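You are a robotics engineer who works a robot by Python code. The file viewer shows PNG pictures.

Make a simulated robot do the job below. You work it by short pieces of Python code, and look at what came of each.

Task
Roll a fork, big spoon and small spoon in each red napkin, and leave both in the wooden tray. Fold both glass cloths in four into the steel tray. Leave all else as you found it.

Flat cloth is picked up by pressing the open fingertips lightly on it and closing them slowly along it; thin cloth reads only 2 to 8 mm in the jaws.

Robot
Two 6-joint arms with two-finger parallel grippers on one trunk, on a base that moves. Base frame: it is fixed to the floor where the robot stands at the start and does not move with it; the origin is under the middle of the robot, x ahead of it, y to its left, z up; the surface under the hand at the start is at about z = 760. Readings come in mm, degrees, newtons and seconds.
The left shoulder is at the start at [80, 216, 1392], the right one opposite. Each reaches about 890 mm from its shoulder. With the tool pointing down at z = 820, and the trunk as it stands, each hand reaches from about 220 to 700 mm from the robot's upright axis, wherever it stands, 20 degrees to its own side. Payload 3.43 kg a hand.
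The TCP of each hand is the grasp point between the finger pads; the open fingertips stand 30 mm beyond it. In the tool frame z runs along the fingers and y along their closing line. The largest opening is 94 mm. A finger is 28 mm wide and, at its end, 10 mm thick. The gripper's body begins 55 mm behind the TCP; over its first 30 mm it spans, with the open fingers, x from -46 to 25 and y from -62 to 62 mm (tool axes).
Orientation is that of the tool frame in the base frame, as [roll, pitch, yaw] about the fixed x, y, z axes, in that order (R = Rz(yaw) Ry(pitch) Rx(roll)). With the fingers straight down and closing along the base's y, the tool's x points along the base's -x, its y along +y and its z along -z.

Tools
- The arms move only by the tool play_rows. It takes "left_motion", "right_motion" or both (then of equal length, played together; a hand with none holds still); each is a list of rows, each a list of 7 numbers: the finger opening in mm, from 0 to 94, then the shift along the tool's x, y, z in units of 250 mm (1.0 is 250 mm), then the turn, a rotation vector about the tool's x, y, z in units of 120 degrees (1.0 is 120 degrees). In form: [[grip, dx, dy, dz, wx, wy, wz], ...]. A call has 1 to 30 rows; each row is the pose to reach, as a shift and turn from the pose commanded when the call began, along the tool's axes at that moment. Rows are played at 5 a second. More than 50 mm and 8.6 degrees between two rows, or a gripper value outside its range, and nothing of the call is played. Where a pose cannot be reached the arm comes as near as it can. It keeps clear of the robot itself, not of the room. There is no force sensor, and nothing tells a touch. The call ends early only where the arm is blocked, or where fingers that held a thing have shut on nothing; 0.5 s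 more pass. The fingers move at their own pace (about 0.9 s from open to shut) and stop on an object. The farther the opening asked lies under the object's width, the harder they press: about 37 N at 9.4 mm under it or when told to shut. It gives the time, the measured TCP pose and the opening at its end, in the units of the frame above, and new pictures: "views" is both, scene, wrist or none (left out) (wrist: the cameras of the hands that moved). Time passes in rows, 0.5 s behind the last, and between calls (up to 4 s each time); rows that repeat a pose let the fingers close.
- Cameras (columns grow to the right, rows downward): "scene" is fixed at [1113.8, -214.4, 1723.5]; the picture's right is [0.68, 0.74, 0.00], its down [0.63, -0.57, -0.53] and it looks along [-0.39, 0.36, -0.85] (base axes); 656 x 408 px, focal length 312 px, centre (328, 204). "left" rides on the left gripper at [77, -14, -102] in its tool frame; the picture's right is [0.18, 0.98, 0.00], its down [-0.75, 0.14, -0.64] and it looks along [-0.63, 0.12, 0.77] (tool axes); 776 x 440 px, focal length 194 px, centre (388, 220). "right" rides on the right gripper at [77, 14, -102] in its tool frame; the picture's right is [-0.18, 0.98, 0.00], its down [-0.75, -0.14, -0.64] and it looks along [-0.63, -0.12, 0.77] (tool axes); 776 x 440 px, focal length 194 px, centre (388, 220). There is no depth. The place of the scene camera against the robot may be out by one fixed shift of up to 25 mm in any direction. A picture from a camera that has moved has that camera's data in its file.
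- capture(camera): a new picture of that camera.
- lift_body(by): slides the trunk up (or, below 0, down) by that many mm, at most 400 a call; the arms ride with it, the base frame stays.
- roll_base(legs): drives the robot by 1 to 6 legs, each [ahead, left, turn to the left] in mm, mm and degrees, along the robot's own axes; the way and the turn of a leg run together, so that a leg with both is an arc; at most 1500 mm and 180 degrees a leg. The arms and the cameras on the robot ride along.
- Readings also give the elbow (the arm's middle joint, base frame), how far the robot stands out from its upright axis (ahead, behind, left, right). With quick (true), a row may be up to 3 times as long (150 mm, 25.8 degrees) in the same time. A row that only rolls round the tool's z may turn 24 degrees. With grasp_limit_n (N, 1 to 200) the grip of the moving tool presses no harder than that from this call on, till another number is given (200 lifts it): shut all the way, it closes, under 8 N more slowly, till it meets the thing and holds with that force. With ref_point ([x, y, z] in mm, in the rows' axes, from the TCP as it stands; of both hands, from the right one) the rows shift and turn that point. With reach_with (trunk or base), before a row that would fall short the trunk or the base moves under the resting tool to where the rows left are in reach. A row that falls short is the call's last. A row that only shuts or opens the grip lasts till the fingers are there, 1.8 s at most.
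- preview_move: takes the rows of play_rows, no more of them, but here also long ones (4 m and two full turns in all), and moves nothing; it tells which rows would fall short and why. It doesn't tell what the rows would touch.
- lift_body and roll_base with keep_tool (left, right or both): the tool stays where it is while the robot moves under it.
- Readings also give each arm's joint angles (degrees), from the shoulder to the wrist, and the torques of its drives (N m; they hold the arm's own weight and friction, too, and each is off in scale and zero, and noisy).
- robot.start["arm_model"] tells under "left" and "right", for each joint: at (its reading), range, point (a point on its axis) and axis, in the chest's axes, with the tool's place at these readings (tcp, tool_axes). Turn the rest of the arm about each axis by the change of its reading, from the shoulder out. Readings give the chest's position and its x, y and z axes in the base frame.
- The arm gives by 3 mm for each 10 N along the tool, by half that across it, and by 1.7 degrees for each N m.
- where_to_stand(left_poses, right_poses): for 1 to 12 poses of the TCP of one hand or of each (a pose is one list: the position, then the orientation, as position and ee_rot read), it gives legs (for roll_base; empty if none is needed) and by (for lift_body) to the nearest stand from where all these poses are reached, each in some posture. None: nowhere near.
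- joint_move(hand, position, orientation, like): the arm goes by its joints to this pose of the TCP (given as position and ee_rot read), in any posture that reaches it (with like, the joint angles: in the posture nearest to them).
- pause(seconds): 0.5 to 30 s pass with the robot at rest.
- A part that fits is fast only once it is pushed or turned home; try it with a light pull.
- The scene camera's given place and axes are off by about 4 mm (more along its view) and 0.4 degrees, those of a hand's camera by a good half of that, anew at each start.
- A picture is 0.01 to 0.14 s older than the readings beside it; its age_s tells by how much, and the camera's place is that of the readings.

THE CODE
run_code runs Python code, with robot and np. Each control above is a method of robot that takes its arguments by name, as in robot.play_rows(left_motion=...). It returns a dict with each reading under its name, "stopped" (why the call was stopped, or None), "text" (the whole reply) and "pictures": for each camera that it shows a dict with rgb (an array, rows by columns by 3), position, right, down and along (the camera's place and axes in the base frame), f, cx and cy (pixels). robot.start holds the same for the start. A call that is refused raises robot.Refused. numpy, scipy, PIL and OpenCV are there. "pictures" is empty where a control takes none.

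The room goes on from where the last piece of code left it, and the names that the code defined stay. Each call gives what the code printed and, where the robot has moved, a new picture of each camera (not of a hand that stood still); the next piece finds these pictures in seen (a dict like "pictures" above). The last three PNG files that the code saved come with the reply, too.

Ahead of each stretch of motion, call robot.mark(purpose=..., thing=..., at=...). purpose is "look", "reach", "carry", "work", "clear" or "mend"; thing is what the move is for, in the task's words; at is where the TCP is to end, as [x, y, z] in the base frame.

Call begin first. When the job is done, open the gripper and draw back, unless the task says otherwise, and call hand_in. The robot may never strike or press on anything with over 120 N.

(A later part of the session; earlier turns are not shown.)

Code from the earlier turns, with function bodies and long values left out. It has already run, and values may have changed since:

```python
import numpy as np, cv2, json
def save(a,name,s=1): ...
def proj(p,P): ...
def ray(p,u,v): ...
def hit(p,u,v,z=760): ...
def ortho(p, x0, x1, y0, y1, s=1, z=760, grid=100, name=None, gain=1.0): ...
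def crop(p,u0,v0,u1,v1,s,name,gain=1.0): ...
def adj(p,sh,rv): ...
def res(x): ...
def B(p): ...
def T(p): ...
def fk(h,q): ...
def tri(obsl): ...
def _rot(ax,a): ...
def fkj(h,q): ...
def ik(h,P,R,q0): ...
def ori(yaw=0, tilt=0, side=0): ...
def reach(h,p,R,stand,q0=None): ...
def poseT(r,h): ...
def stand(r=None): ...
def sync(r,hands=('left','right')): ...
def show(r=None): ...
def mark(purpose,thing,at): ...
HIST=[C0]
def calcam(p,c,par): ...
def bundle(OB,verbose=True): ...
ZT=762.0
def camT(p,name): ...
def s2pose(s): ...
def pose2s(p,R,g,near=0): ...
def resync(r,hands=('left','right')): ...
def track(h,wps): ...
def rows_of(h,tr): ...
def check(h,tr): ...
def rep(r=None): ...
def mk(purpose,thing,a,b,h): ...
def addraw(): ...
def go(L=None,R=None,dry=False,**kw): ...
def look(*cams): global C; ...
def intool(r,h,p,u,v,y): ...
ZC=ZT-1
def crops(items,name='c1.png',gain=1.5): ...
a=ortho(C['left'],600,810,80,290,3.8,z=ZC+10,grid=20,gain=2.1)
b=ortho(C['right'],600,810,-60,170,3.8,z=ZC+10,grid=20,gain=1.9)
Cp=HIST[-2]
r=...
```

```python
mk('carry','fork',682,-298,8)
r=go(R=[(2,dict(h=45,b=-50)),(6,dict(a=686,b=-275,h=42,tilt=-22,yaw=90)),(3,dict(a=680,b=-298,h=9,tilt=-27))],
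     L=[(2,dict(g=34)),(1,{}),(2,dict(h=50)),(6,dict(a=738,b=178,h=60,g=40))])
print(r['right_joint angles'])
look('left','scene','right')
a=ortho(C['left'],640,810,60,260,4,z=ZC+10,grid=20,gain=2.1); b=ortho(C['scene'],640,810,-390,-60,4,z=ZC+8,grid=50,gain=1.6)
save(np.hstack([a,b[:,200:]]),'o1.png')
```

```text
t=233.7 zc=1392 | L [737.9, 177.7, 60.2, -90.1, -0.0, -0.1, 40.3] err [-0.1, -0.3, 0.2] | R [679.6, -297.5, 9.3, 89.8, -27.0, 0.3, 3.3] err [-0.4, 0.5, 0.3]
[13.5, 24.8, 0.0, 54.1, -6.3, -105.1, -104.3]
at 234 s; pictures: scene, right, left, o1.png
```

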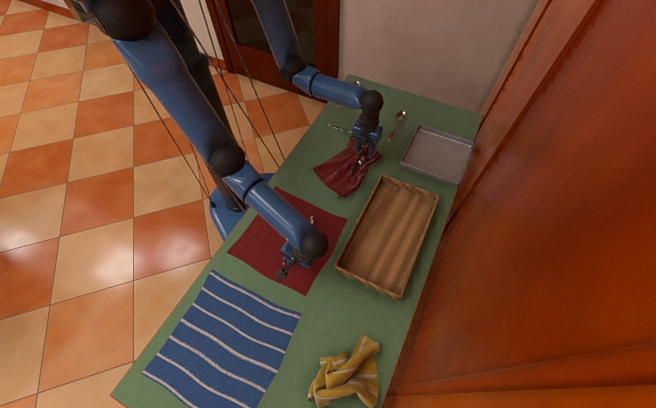

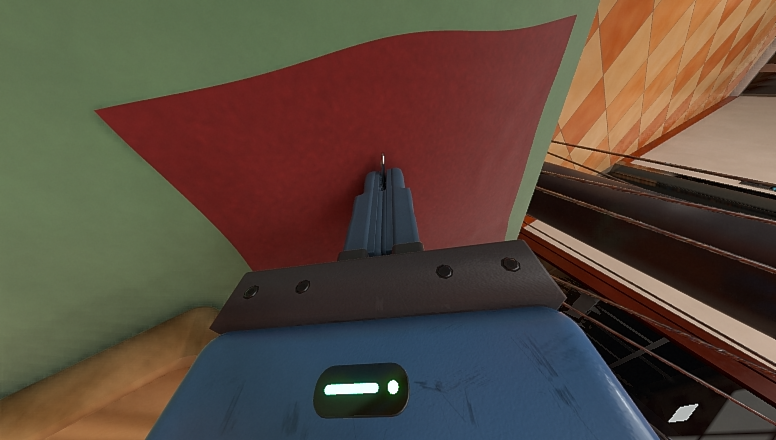

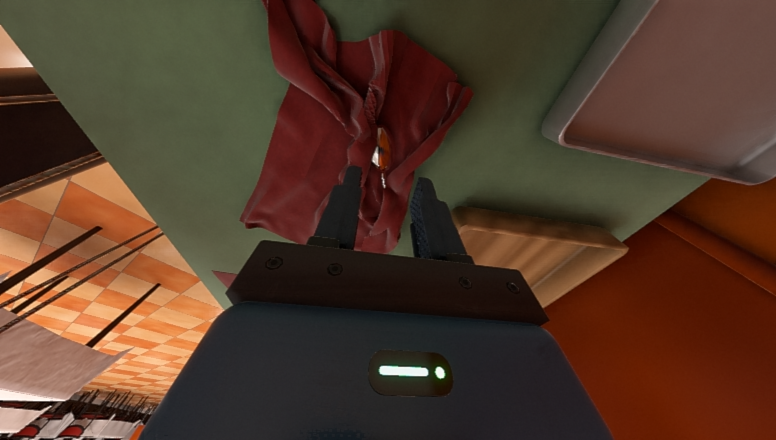

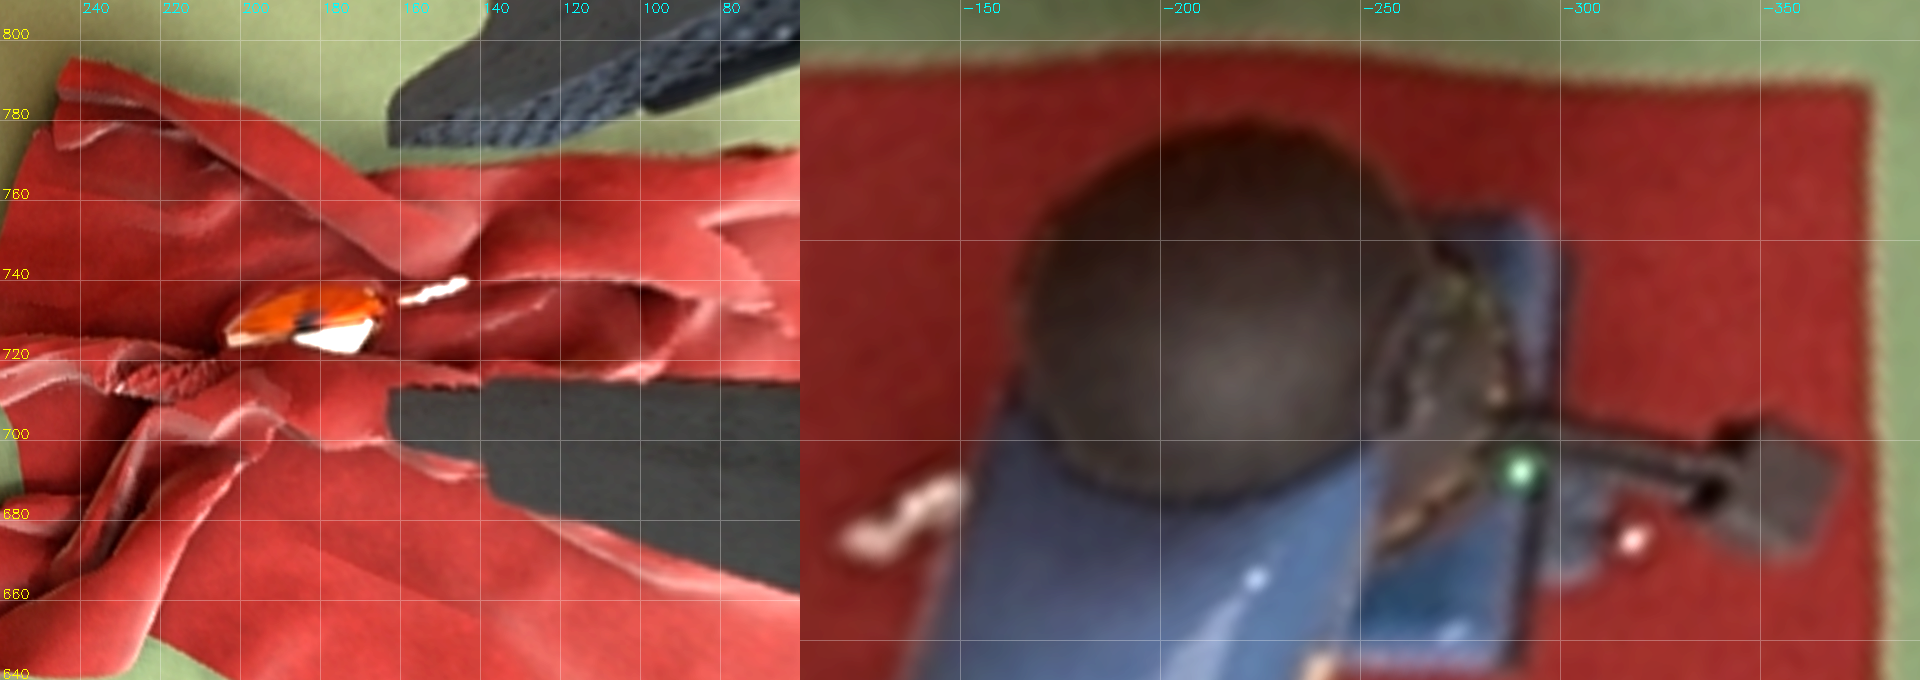

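```python
mk('clear','fork',690,-290,50)
r=go(R=[(1,dict(g=32,a=684,h=13))])
mk('mend','red napkin',628,262,40)
r=go(R=[(2,dict(h=55,a=700,b=-285,tilt=-18)),(7,dict(a=745,b=-28,h=50,tilt=0))],L=[(7,dict(a=632,b=258,h=50))])
look('left','scene','right')
a=ortho(C['left'],580,700,190,320,5,z=ZC+5,grid=20,gain=2.1); b=ortho(C['right'],680,800,-70,60,5,z=ZC+5,grid=20,gain=1.9); c=ortho(C['right'],630,780,-340,-100,2.5,z=ZC+8,grid=20,gain=1.6)
c=np.pad(c,((0,600-c.shape[0]),(0,0),(0,0))); save(np.hstack([a,b]),'o1.png')
```

```text
t=234.5 zc=1392 | L [738.0, 177.7, 60.3, -90.1, -0.0, -0.1, 40.3] err [0.0, -0.3, 0.3] | R [683.6, -297.8, 13.0, 89.8, -27.0, 0.3, 32.2] err [-0.4, 0.2, -0.0]
t=237.1 zc=1392 | L [631.4, 258.0, 50.2, -90.1, -0.0, -0.1, 40.3] err [-0.6, -0.0, 0.2] | R [744.7, -28.1, 49.9, 89.9, 0.2, -0.0, 32.2] err [-0.3, -0.1, -0.1]
at 237 s; pictures: scene, right, left, o1.png
```

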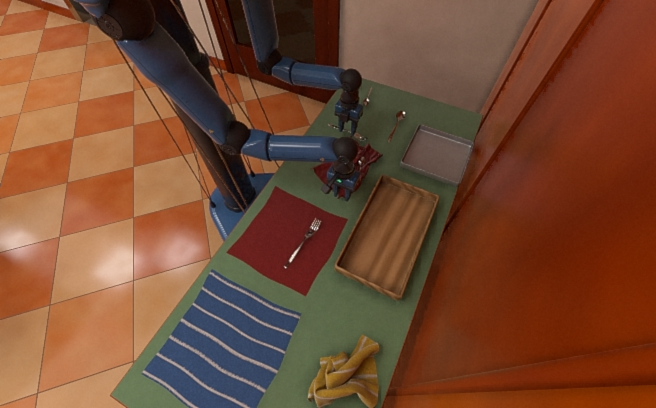

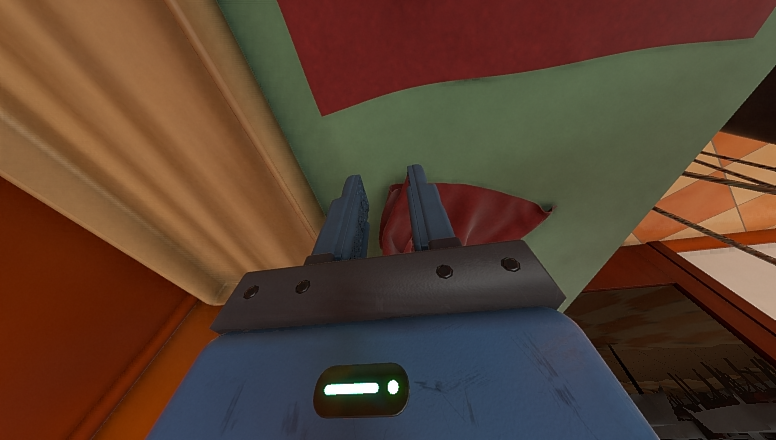

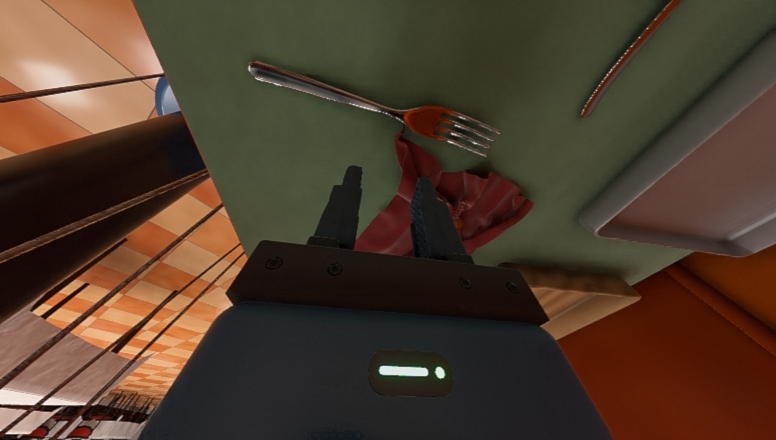

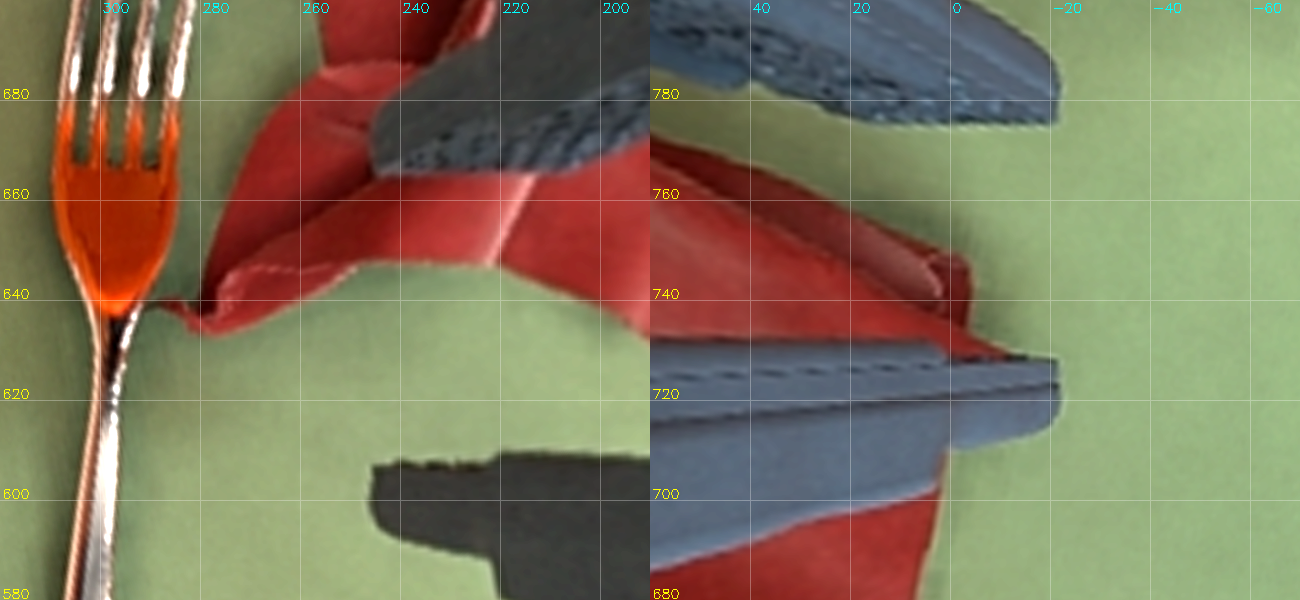

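```python
ortho(C['scene'],540,820,-380,120,2.5,z=ZC+6,grid=50,gain=1.7,name='o1.png');
```

```text
at 237 s; pictures: o1.png
```

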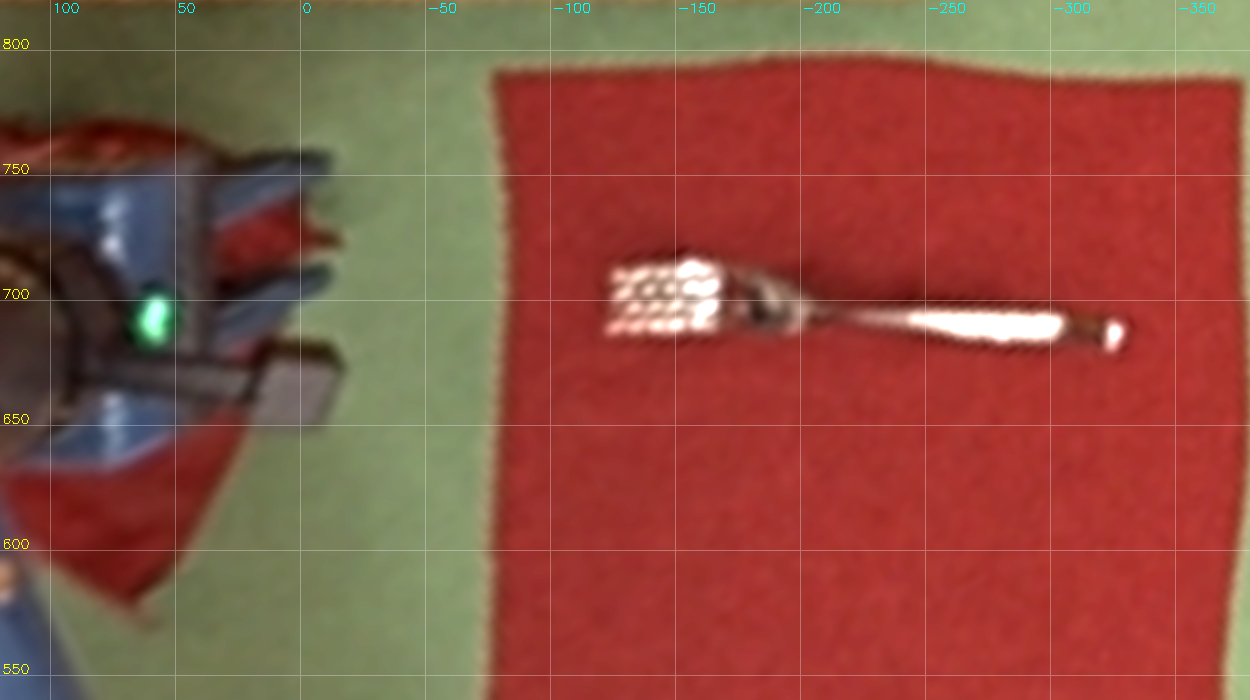

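```python
r=go(L=[(4,dict(a=644,b=266,h=-1.8,g=40)),(4,dict(g=0)),(1,{})],R=[(4,dict(a=725,b=-18,h=-1.5,g=34)),(4,dict(g=0)),(1,{})])
if min(r['left_grip_width'],r['right_grip_width'])>0.8:
    r=go(L=[(2,dict(h=26,a=634,b=258)),(8,dict(a=505,b=252,h=12))],R=[(3,dict(h=35,a=735)),(7,dict(a=778,b=-22,h=12))])
print(r['left_joint torques'],r['right_joint torques'])
look('left','scene','right')
a=ortho(C['left'],470,830,90,300,2.2,z=ZC+4,grid=20,gain=2.1); c=ortho(C['scene'],470,830,-60,290,2.2,z=ZC+4,grid=50,gain=1.9)
save(np.hstack([a,c]),'o1.png')
```

```text
t=254.1 zc=1392 | L [643.6, 265.7, -0.8, -90.1, -0.0, -0.2, 7.0] err [-0.4, -0.3, 1.0] | R [724.5, -18.2, -1.1, 89.9, 0.1, -0.0, 1.9] err [-0.5, -0.2, 0.4]
t=256.5 zc=1392 | L [504.9, 252.0, 11.8, -90.1, 0.1, -0.3, 2.2] err [-0.1, -0.0, -0.2] | R [777.6, -21.4, 12.0, 89.9, -0.0, -0.0, 1.9] err [-0.4, 0.6, 0.0]
[1.78, 1.18, 0.43, 7.43, -0.39, -0.39, 0.2] [0.46, 16.32, -1.2, 6.97, -0.32, 0.09, -0.02]
at 257 s; pictures: scene, right, left, o1.png
```

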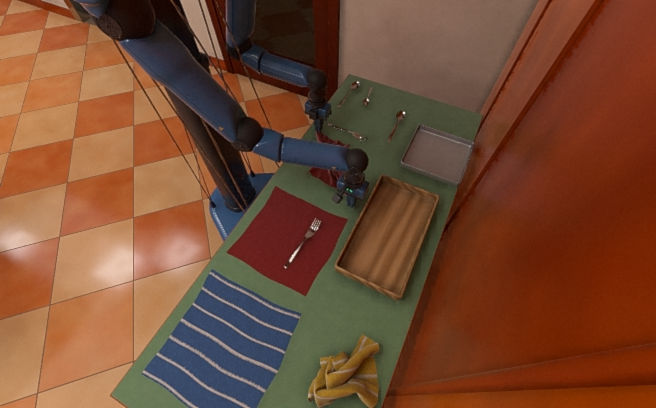

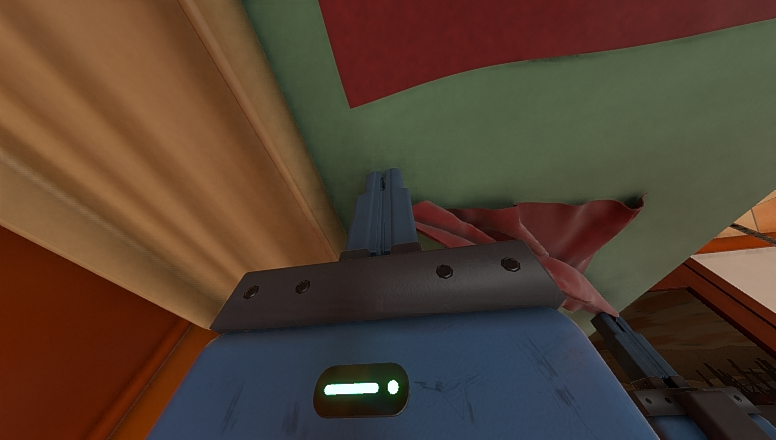

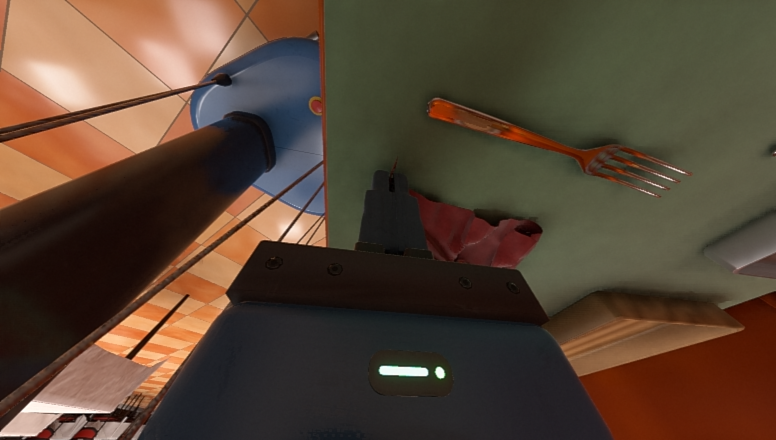

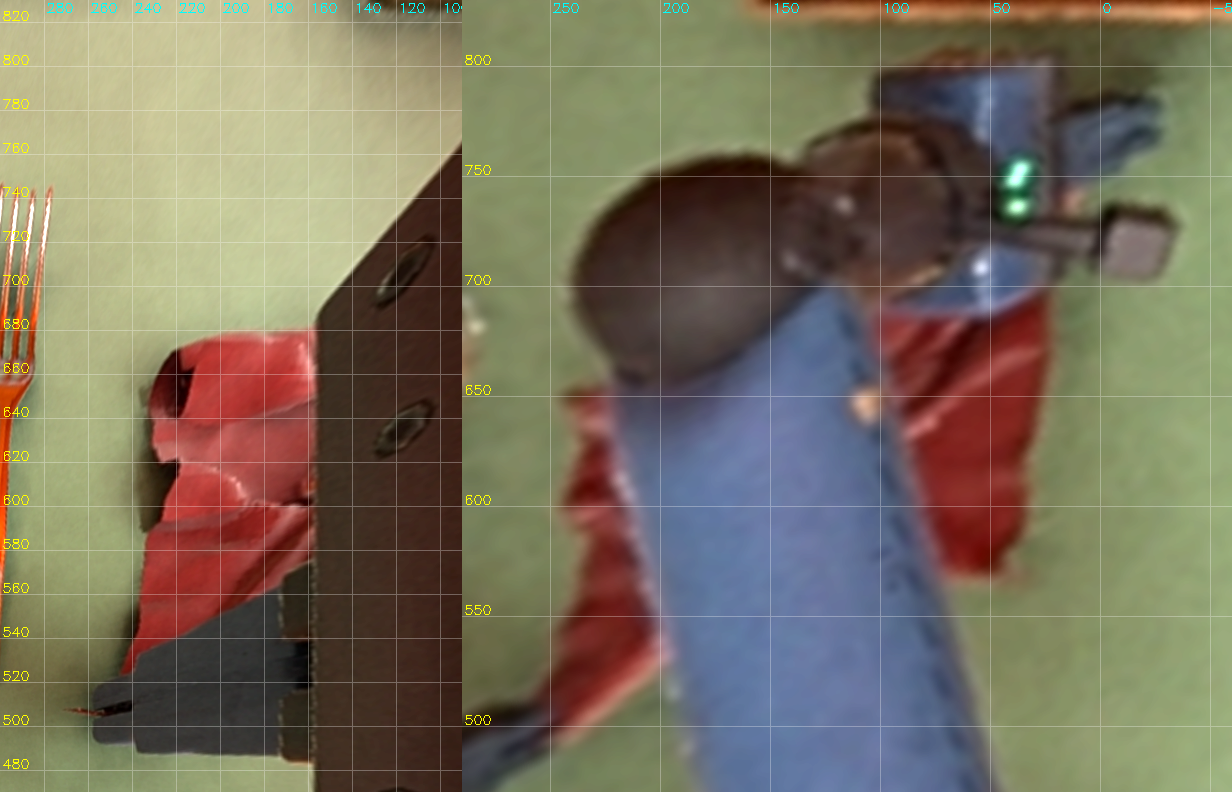

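```python
r=go(L=[(1,dict(h=5)),(2,dict(g=34)),(1,{}),(2,dict(h=50,a=515)),(5,dict(a=650,b=205,h=70,g=44))],R=[(1,dict(h=5)),(2,dict(g=34)),(1,{}),(2,dict(h=50,a=768)),(5,dict(a=585,b=50,h=70,g=40))])
look('left','scene','right')
a=ortho(C['left'],490,740,70,280,3.4,z=ZC+6,grid=20,gain=2.1); b=ortho(C['right'],490,740,-30,180,3.4,z=ZC+6,grid=20,gain=1.9)
save(np.hstack([a,b]),'o1.png')
```

```text
t=260.4 zc=1392 | L [649.9, 205.1, 69.9, -90.0, -0.1, -0.0, 44.0] err [-0.1, 0.1, -0.1] | R [584.4, 50.1, 69.7, 89.9, 0.1, 0.3, 40.0] err [-0.6, 0.1, -0.3]
at 260 s; pictures: scene, right, left, o1.png
```

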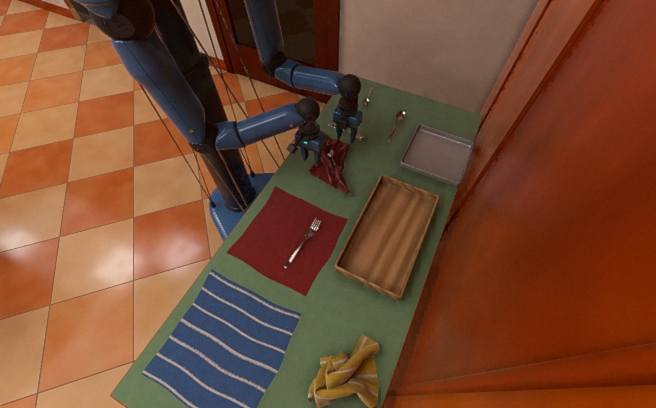

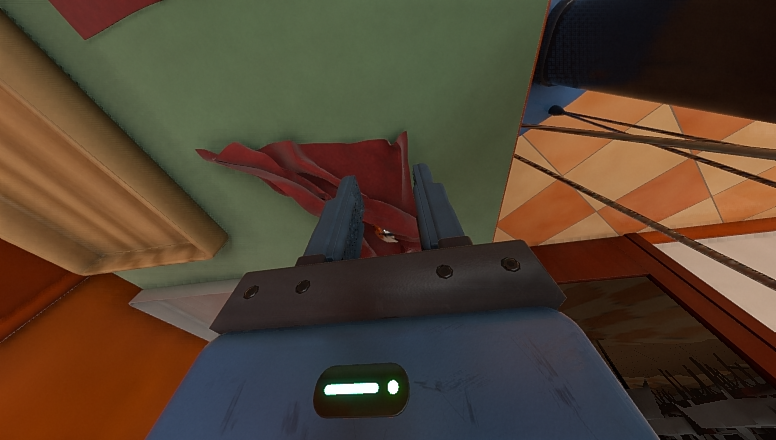

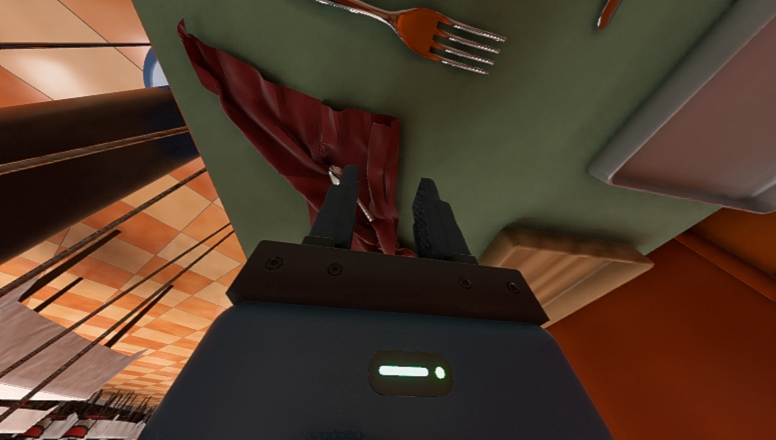

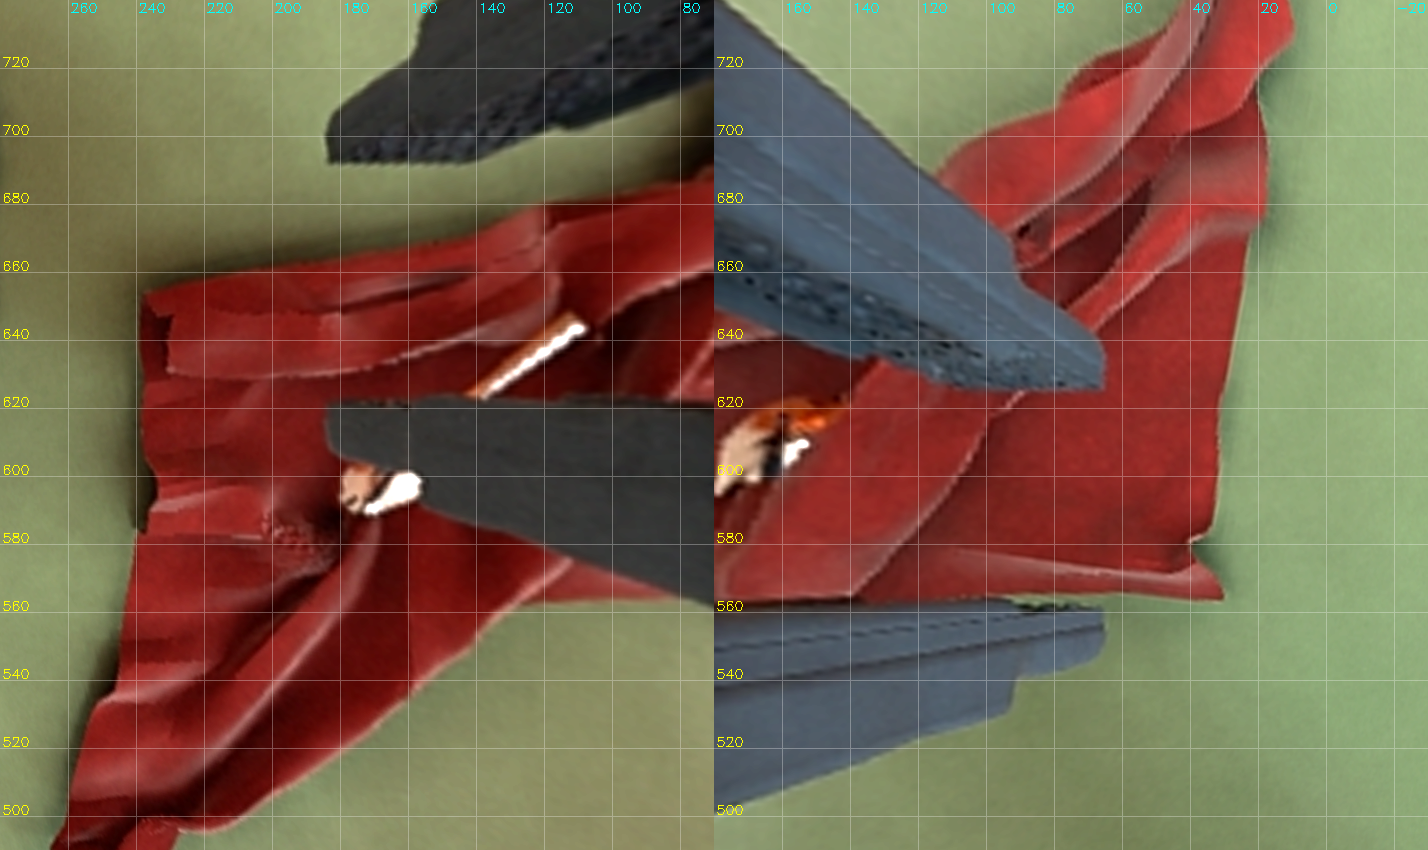

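```python
r=go(L=[(4,dict(a=640,b=226,h=1,g=32)),(4,dict(g=0)),(1,{})],R=[(4,dict(a=574,b=42,h=-2.2,g=30)),(4,dict(g=0)),(1,{})])
if min(r['left_grip_width'],r['right_grip_width'])>0.8:
    r=go(L=[(3,dict(h=35,a=665)),(7,dict(a=762,b=243,h=14))],R=[(3,dict(h=25,a=560,b=32)),(7,dict(a=503,b=-12,h=12))])
print(r['left_joint torques'],r['right_joint torques'])
look('left','scene','right')
c=ortho(C['scene'],470,830,-60,290,2.4,z=ZC+4,grid=50,gain=1.9); a=ortho(C['left'],470,830,100,300,2.4,z=ZC+4,grid=20,gain=2.1)
save(np.hstack([a,c]),'o1.png')
```

```text
t=269.6 zc=1392 | L [639.1, 225.9, 1.4, -90.0, -0.2, -0.1, 3.3] err [-0.9, -0.1, 0.4] | R [573.8, 42.2, -0.9, 89.9, 0.3, 0.2, 2.2] err [-0.2, 0.2, 1.3]
t=272.0 zc=1392 | L [759.9, 241.1, 12.7, -90.2, -0.6, -0.3, 3.3] err [-2.1, -1.9, -1.3] | R [505.5, -9.8, 13.2, 89.8, 0.4, 0.6, 2.2] err [2.5, 2.2, 1.2]
[4.7, 17.48, 0.27, 10.75, -1.28, 1.38, 0.21] [-0.17, -0.05, -1.52, 5.02, 0.11, -1.99, -0.14]
at 272 s; pictures: scene, right, left, o1.png
```

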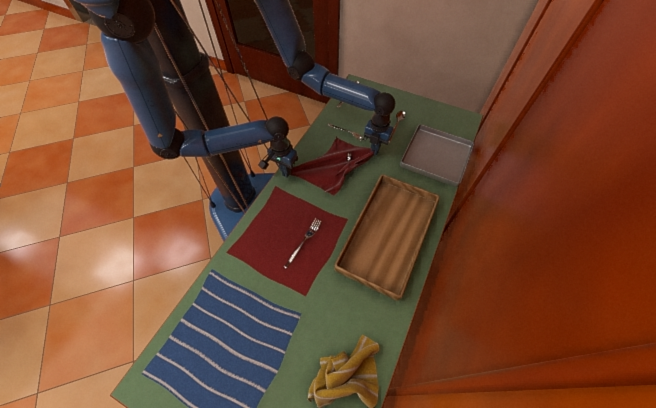

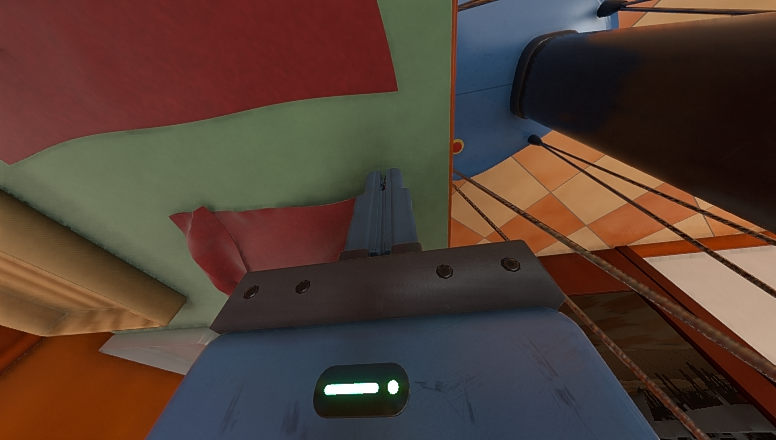

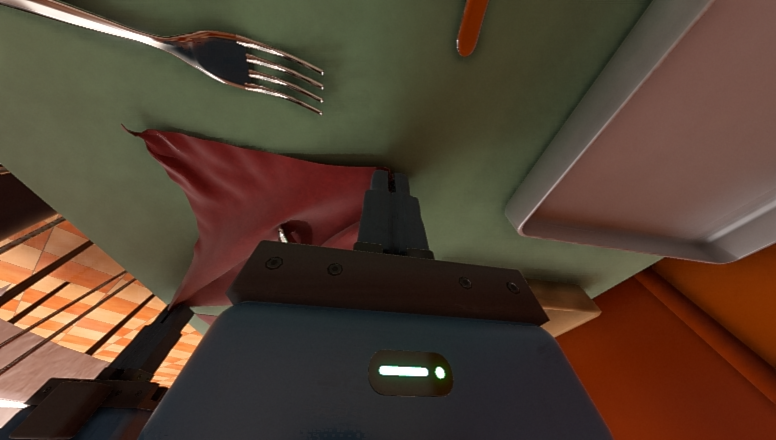

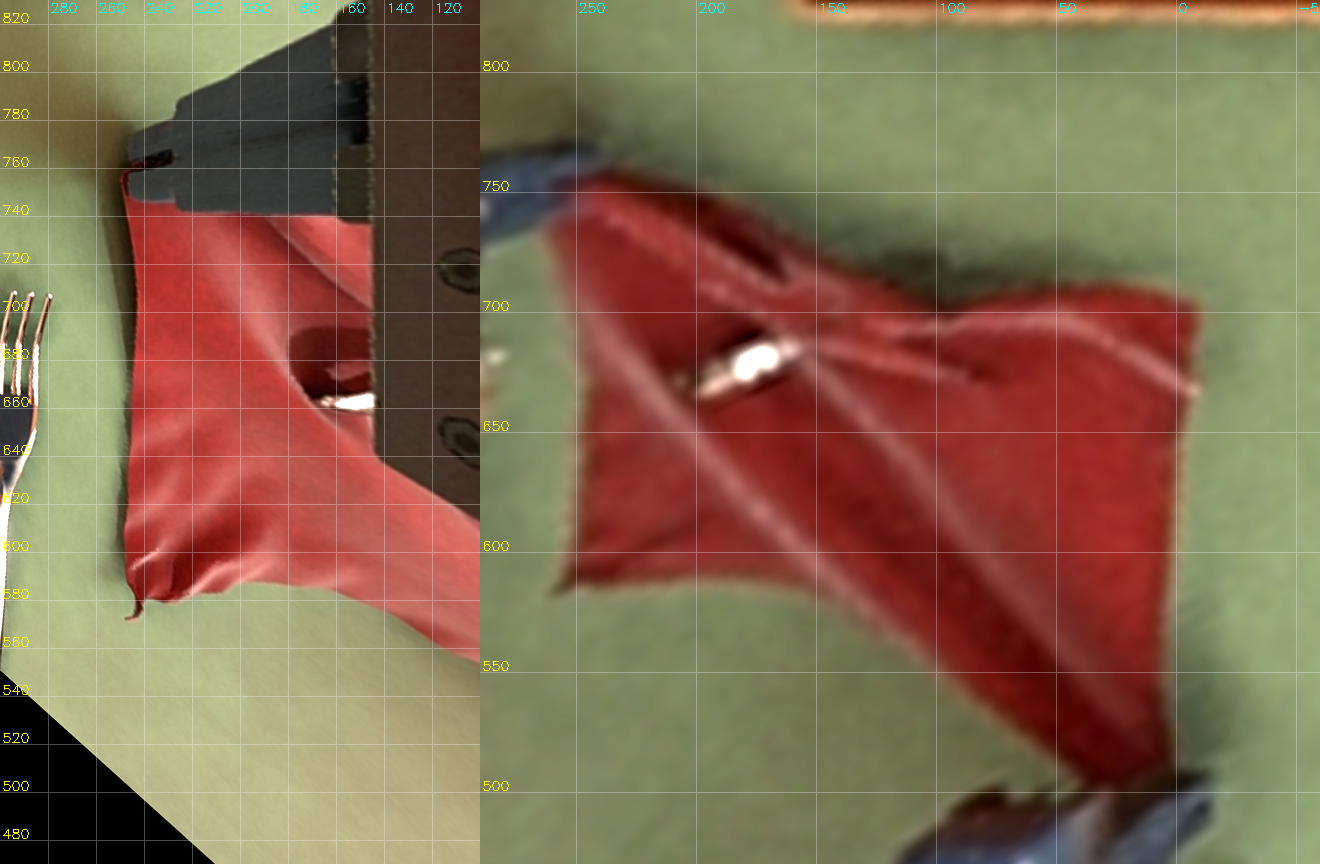

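```python
crops([(C['left'],110,105,400,315,5)],gain=2.4)
crop(C['scene'],285,130,385,200,11,'c2.png',2.2)
```

```text
at 272 s; pictures: c1.png, c2.png
```

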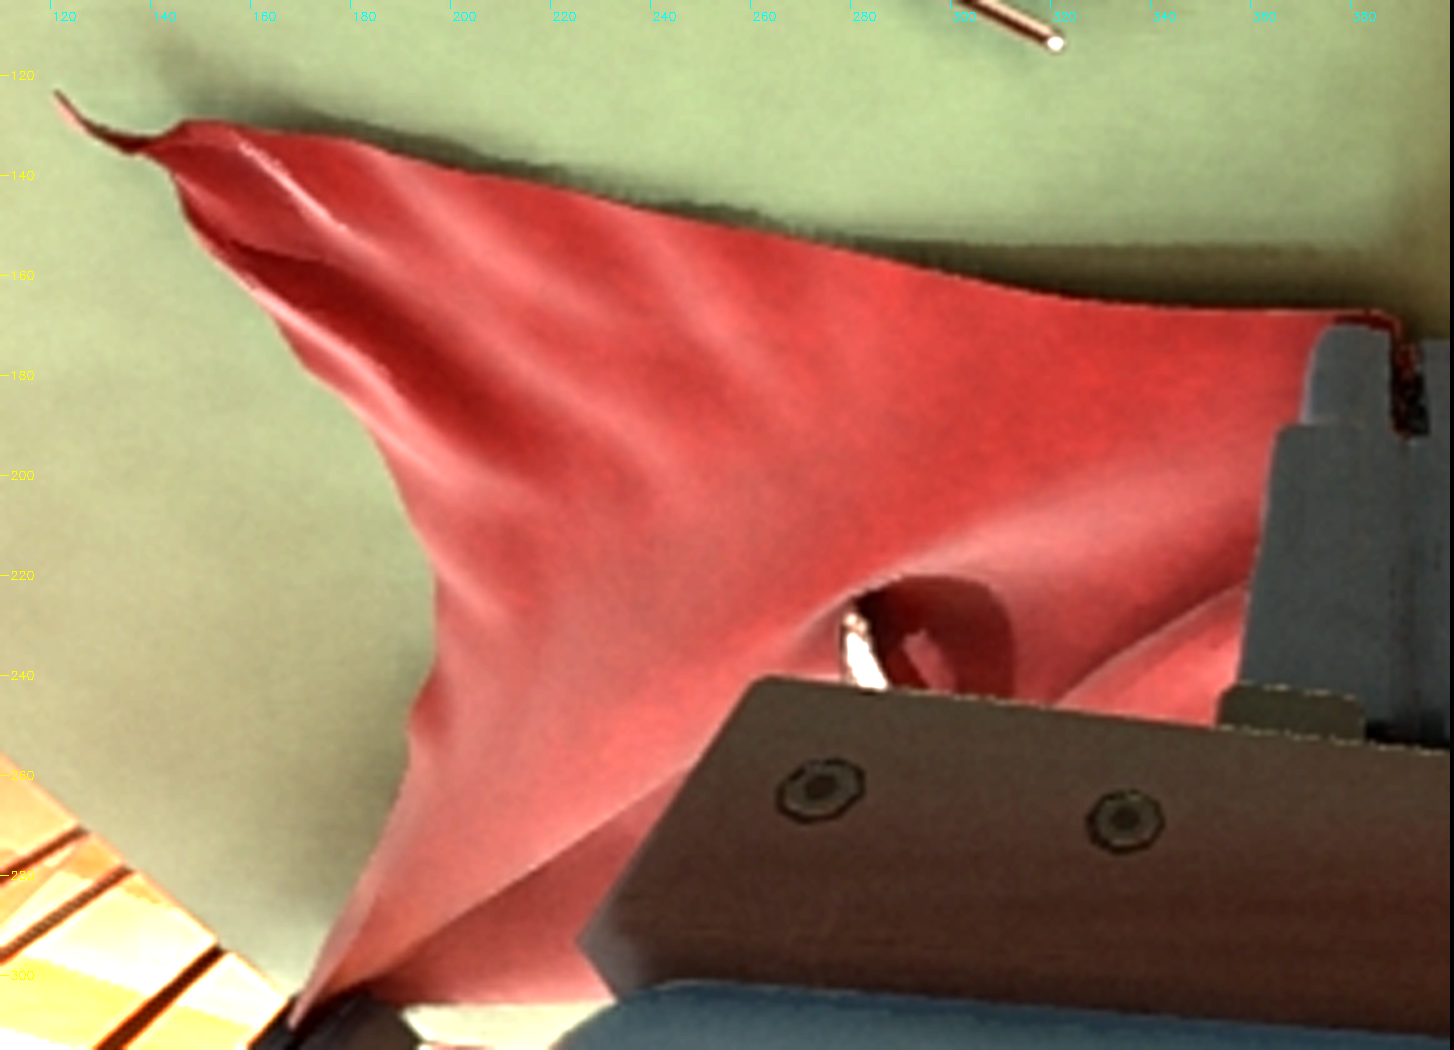

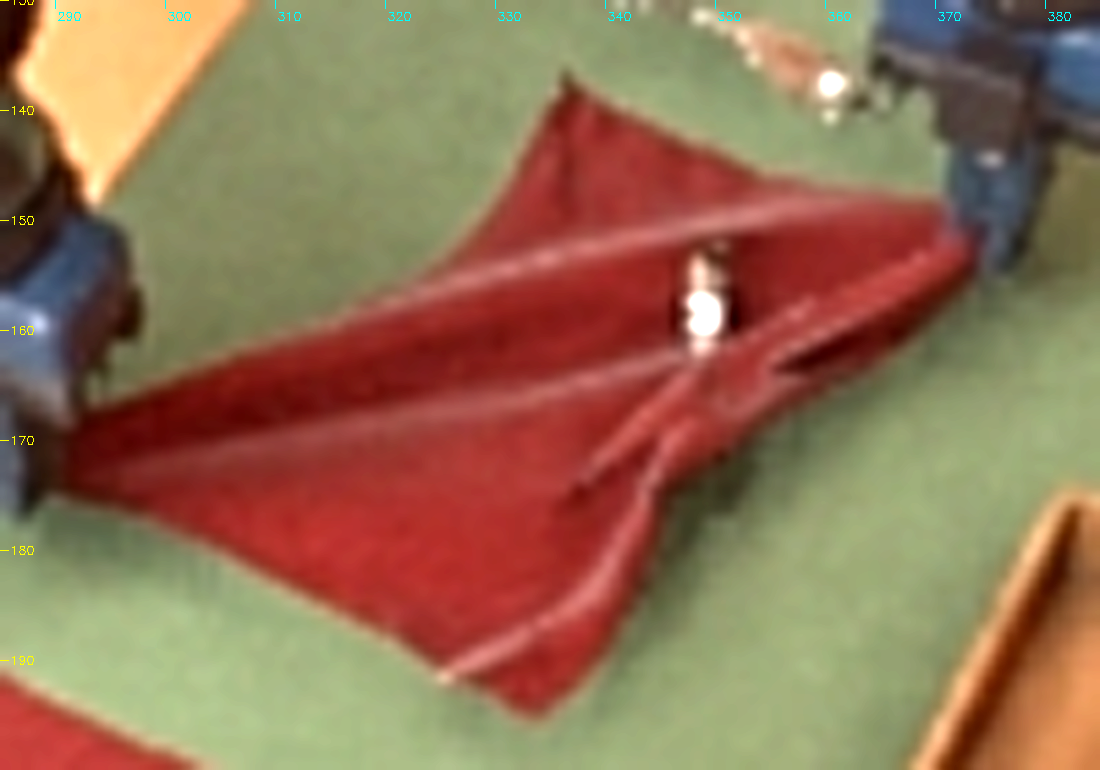

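```python
mk('mend','small spoon',672,170,45)
r=go(L=[(2,dict(a=755,b=238,h=6)),(2,dict(g=36)),(1,{}),(2,dict(h=52,a=748)),(4,dict(a=674,b=172,h=58,yaw=-72,g=44))],R=[(2,dict(a=505,b=-10,h=5))])
look('left','scene','right')
a=ortho(C['left'],560,790,60,280,4,z=ZC+8,grid=20,gain=2.2,name='o1.png')
```

```text
t=275.8 zc=1392 | L [673.5, 172.5, 57.9, -71.8, -0.0, 0.1, 44.0] err [-0.5, 0.5, -0.1] | R [505.3, -10.0, 5.0, 89.9, -0.1, 0.1, 2.2] err [0.3, 0.0, 0.0]
at 276 s; pictures: scene, right, left, o1.png
```

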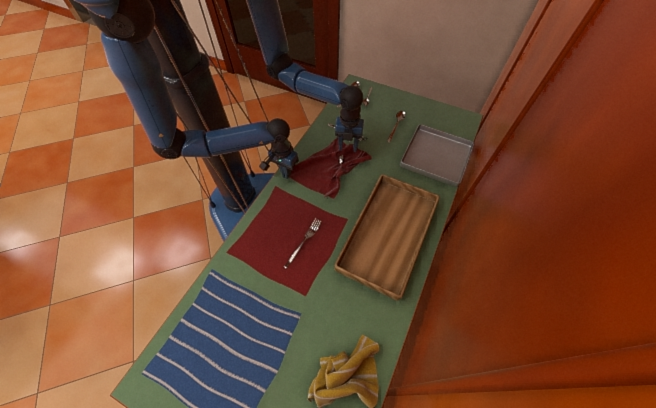

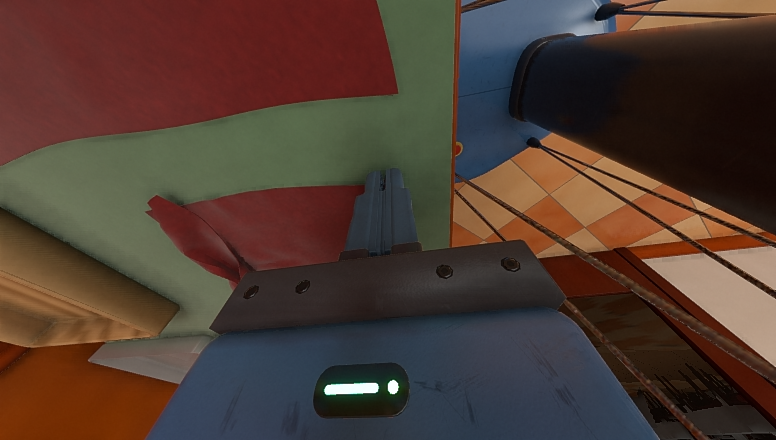

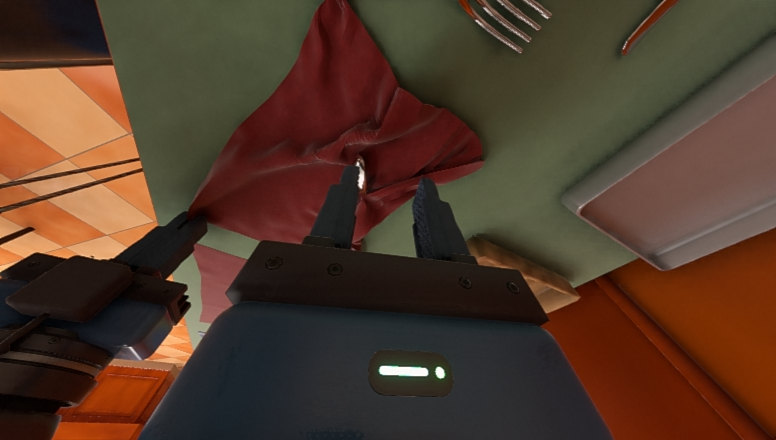

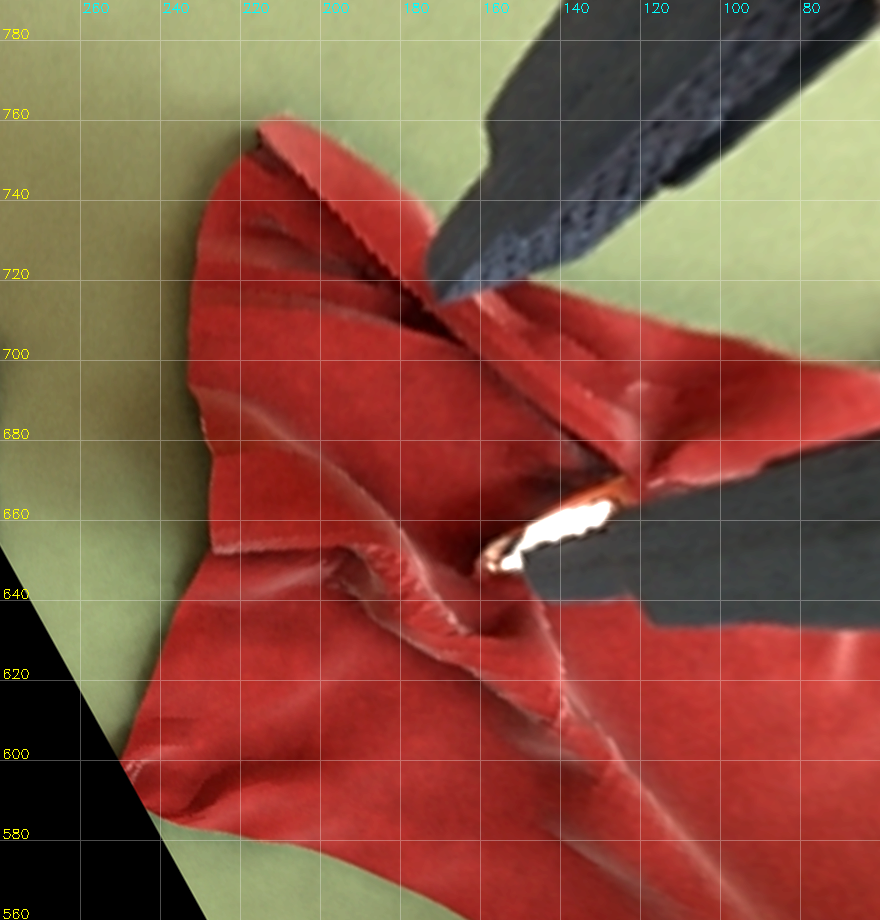

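```python
r=go(L=[(4,dict(a=654,b=150,h=12,yaw=-63,g=28)),(1,dict(g=0))],grasp_limit_n=20)
if r['left_grip_width']>0.8:
    r=go(L=[(2,dict(h=24,a=650,b=160)),(6,dict(a=612,b=240,h=50))])
print(r['left_joint torques'],r['right_joint torques'])
look('left','scene','right')
crops([(C['left'],200,100,450,270,4),(C['scene'],285,120,385,200,8)],gain=2.2)
```

```text
t=278.0 zc=1392 | L [653.6, 150.2, 11.9, -63.1, -0.2, -0.0, 6.7] err [-0.4, 0.2, -0.1] | R [505.2, -10.0, 5.1, 89.9, -0.1, 0.1, 2.2] err [0.2, 0.0, 0.1]
t=280.0 zc=1392 | L [611.5, 240.3, 50.3, -63.4, -0.3, -0.1, 6.3] err [-0.5, 0.3, 0.3] | R [505.1, -9.7, 5.1, 89.9, -0.1, 0.2, 2.2] err [0.1, 0.3, 0.1]
[2.61, 7.3, 0.27, 8.58, -0.29, 0.15, 0.4] [0.28, 4.59, -1.55, 5.9, 0.03, -0.43, -0.05]
at 280 s; pictures: scene, left, c1.png
```

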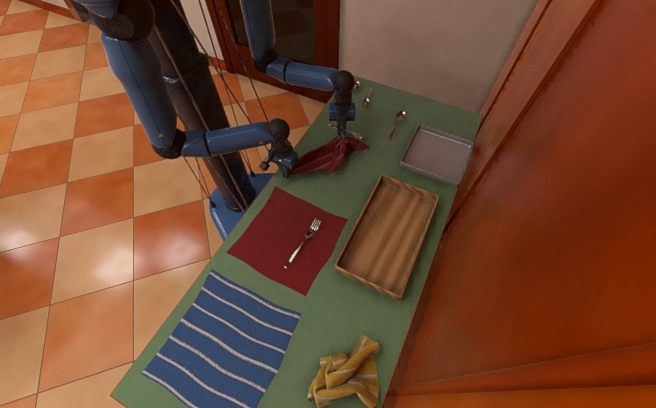

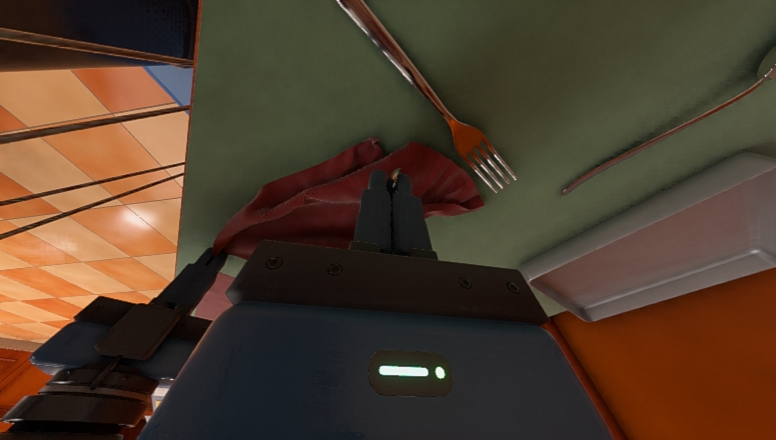

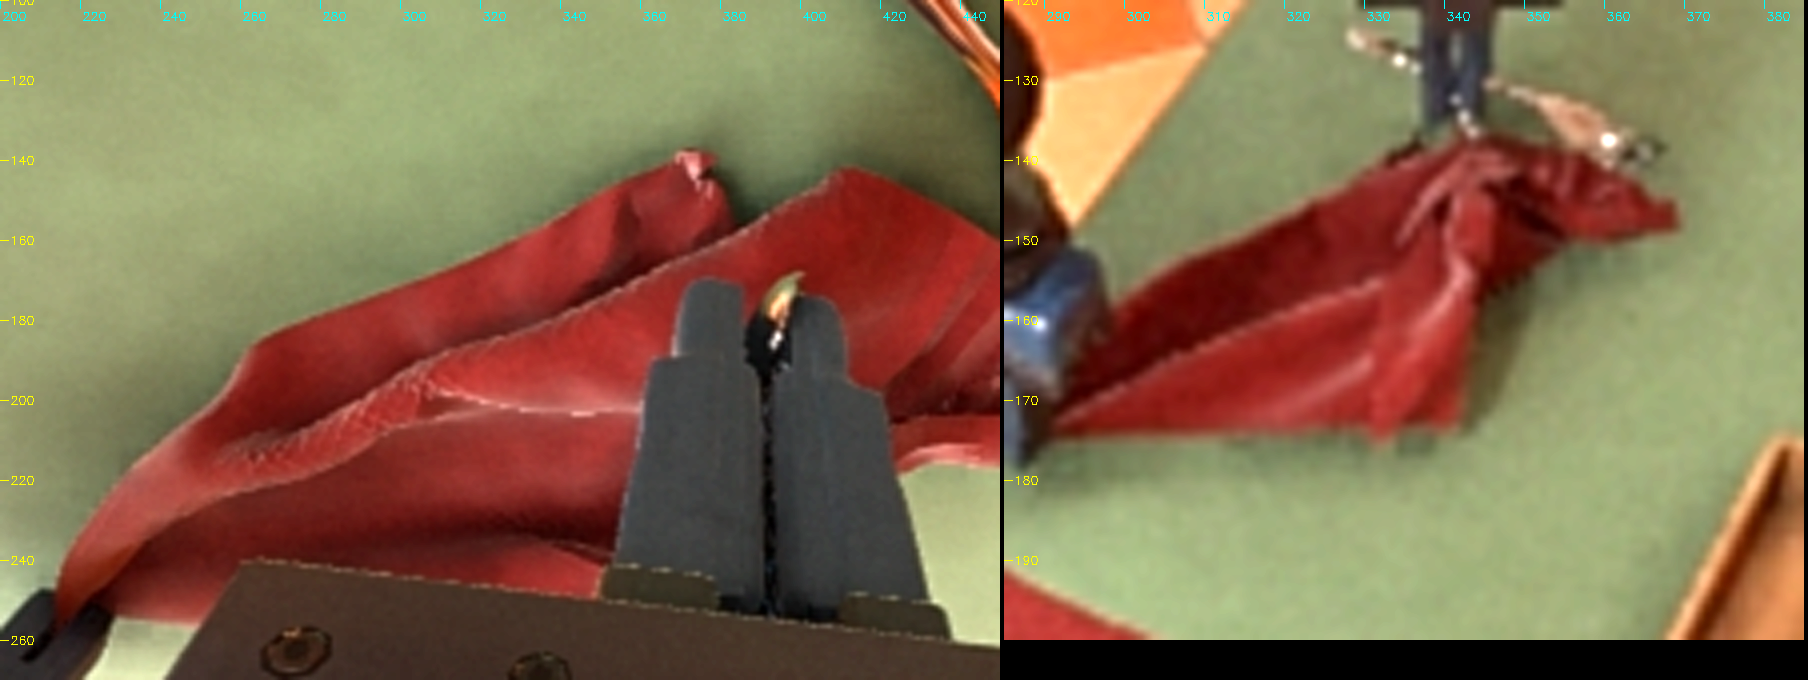

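```python
r=go(L=[(7,dict(a=600,b=245,h=95,yaw=-108)),(6,dict(a=615,b=290,h=108,yaw=-110))],R=[(7,dict(a=505,b=-25,h=40)),(6,dict(a=500,b=-40,h=45))])
print(r['left_joint torques'],r['right_joint torques'])
look('left','scene','right')
crops([(C['left'],230,100,480,270,4),(C['scene'],280,105,385,200,7)],gain=2.2)
```

```text
t=284.2 zc=1392 | L [614.6, 289.6, 107.4, -110.1, -0.1, -0.4, 6.3] err [-0.4, -0.4, -0.6] | R [500.7, -37.9, 45.8, 89.9, 0.0, 0.5, 2.2] err [0.7, 2.1, 0.8]
[2.88, 8.67, 0.34, 9.12, -0.89, 0.5, 0.29] [0.69, 1.62, -1.34, 5.29, -0.58, -1.07, -0.11]
at 285 s; pictures: scene, right, left, c1.png
```

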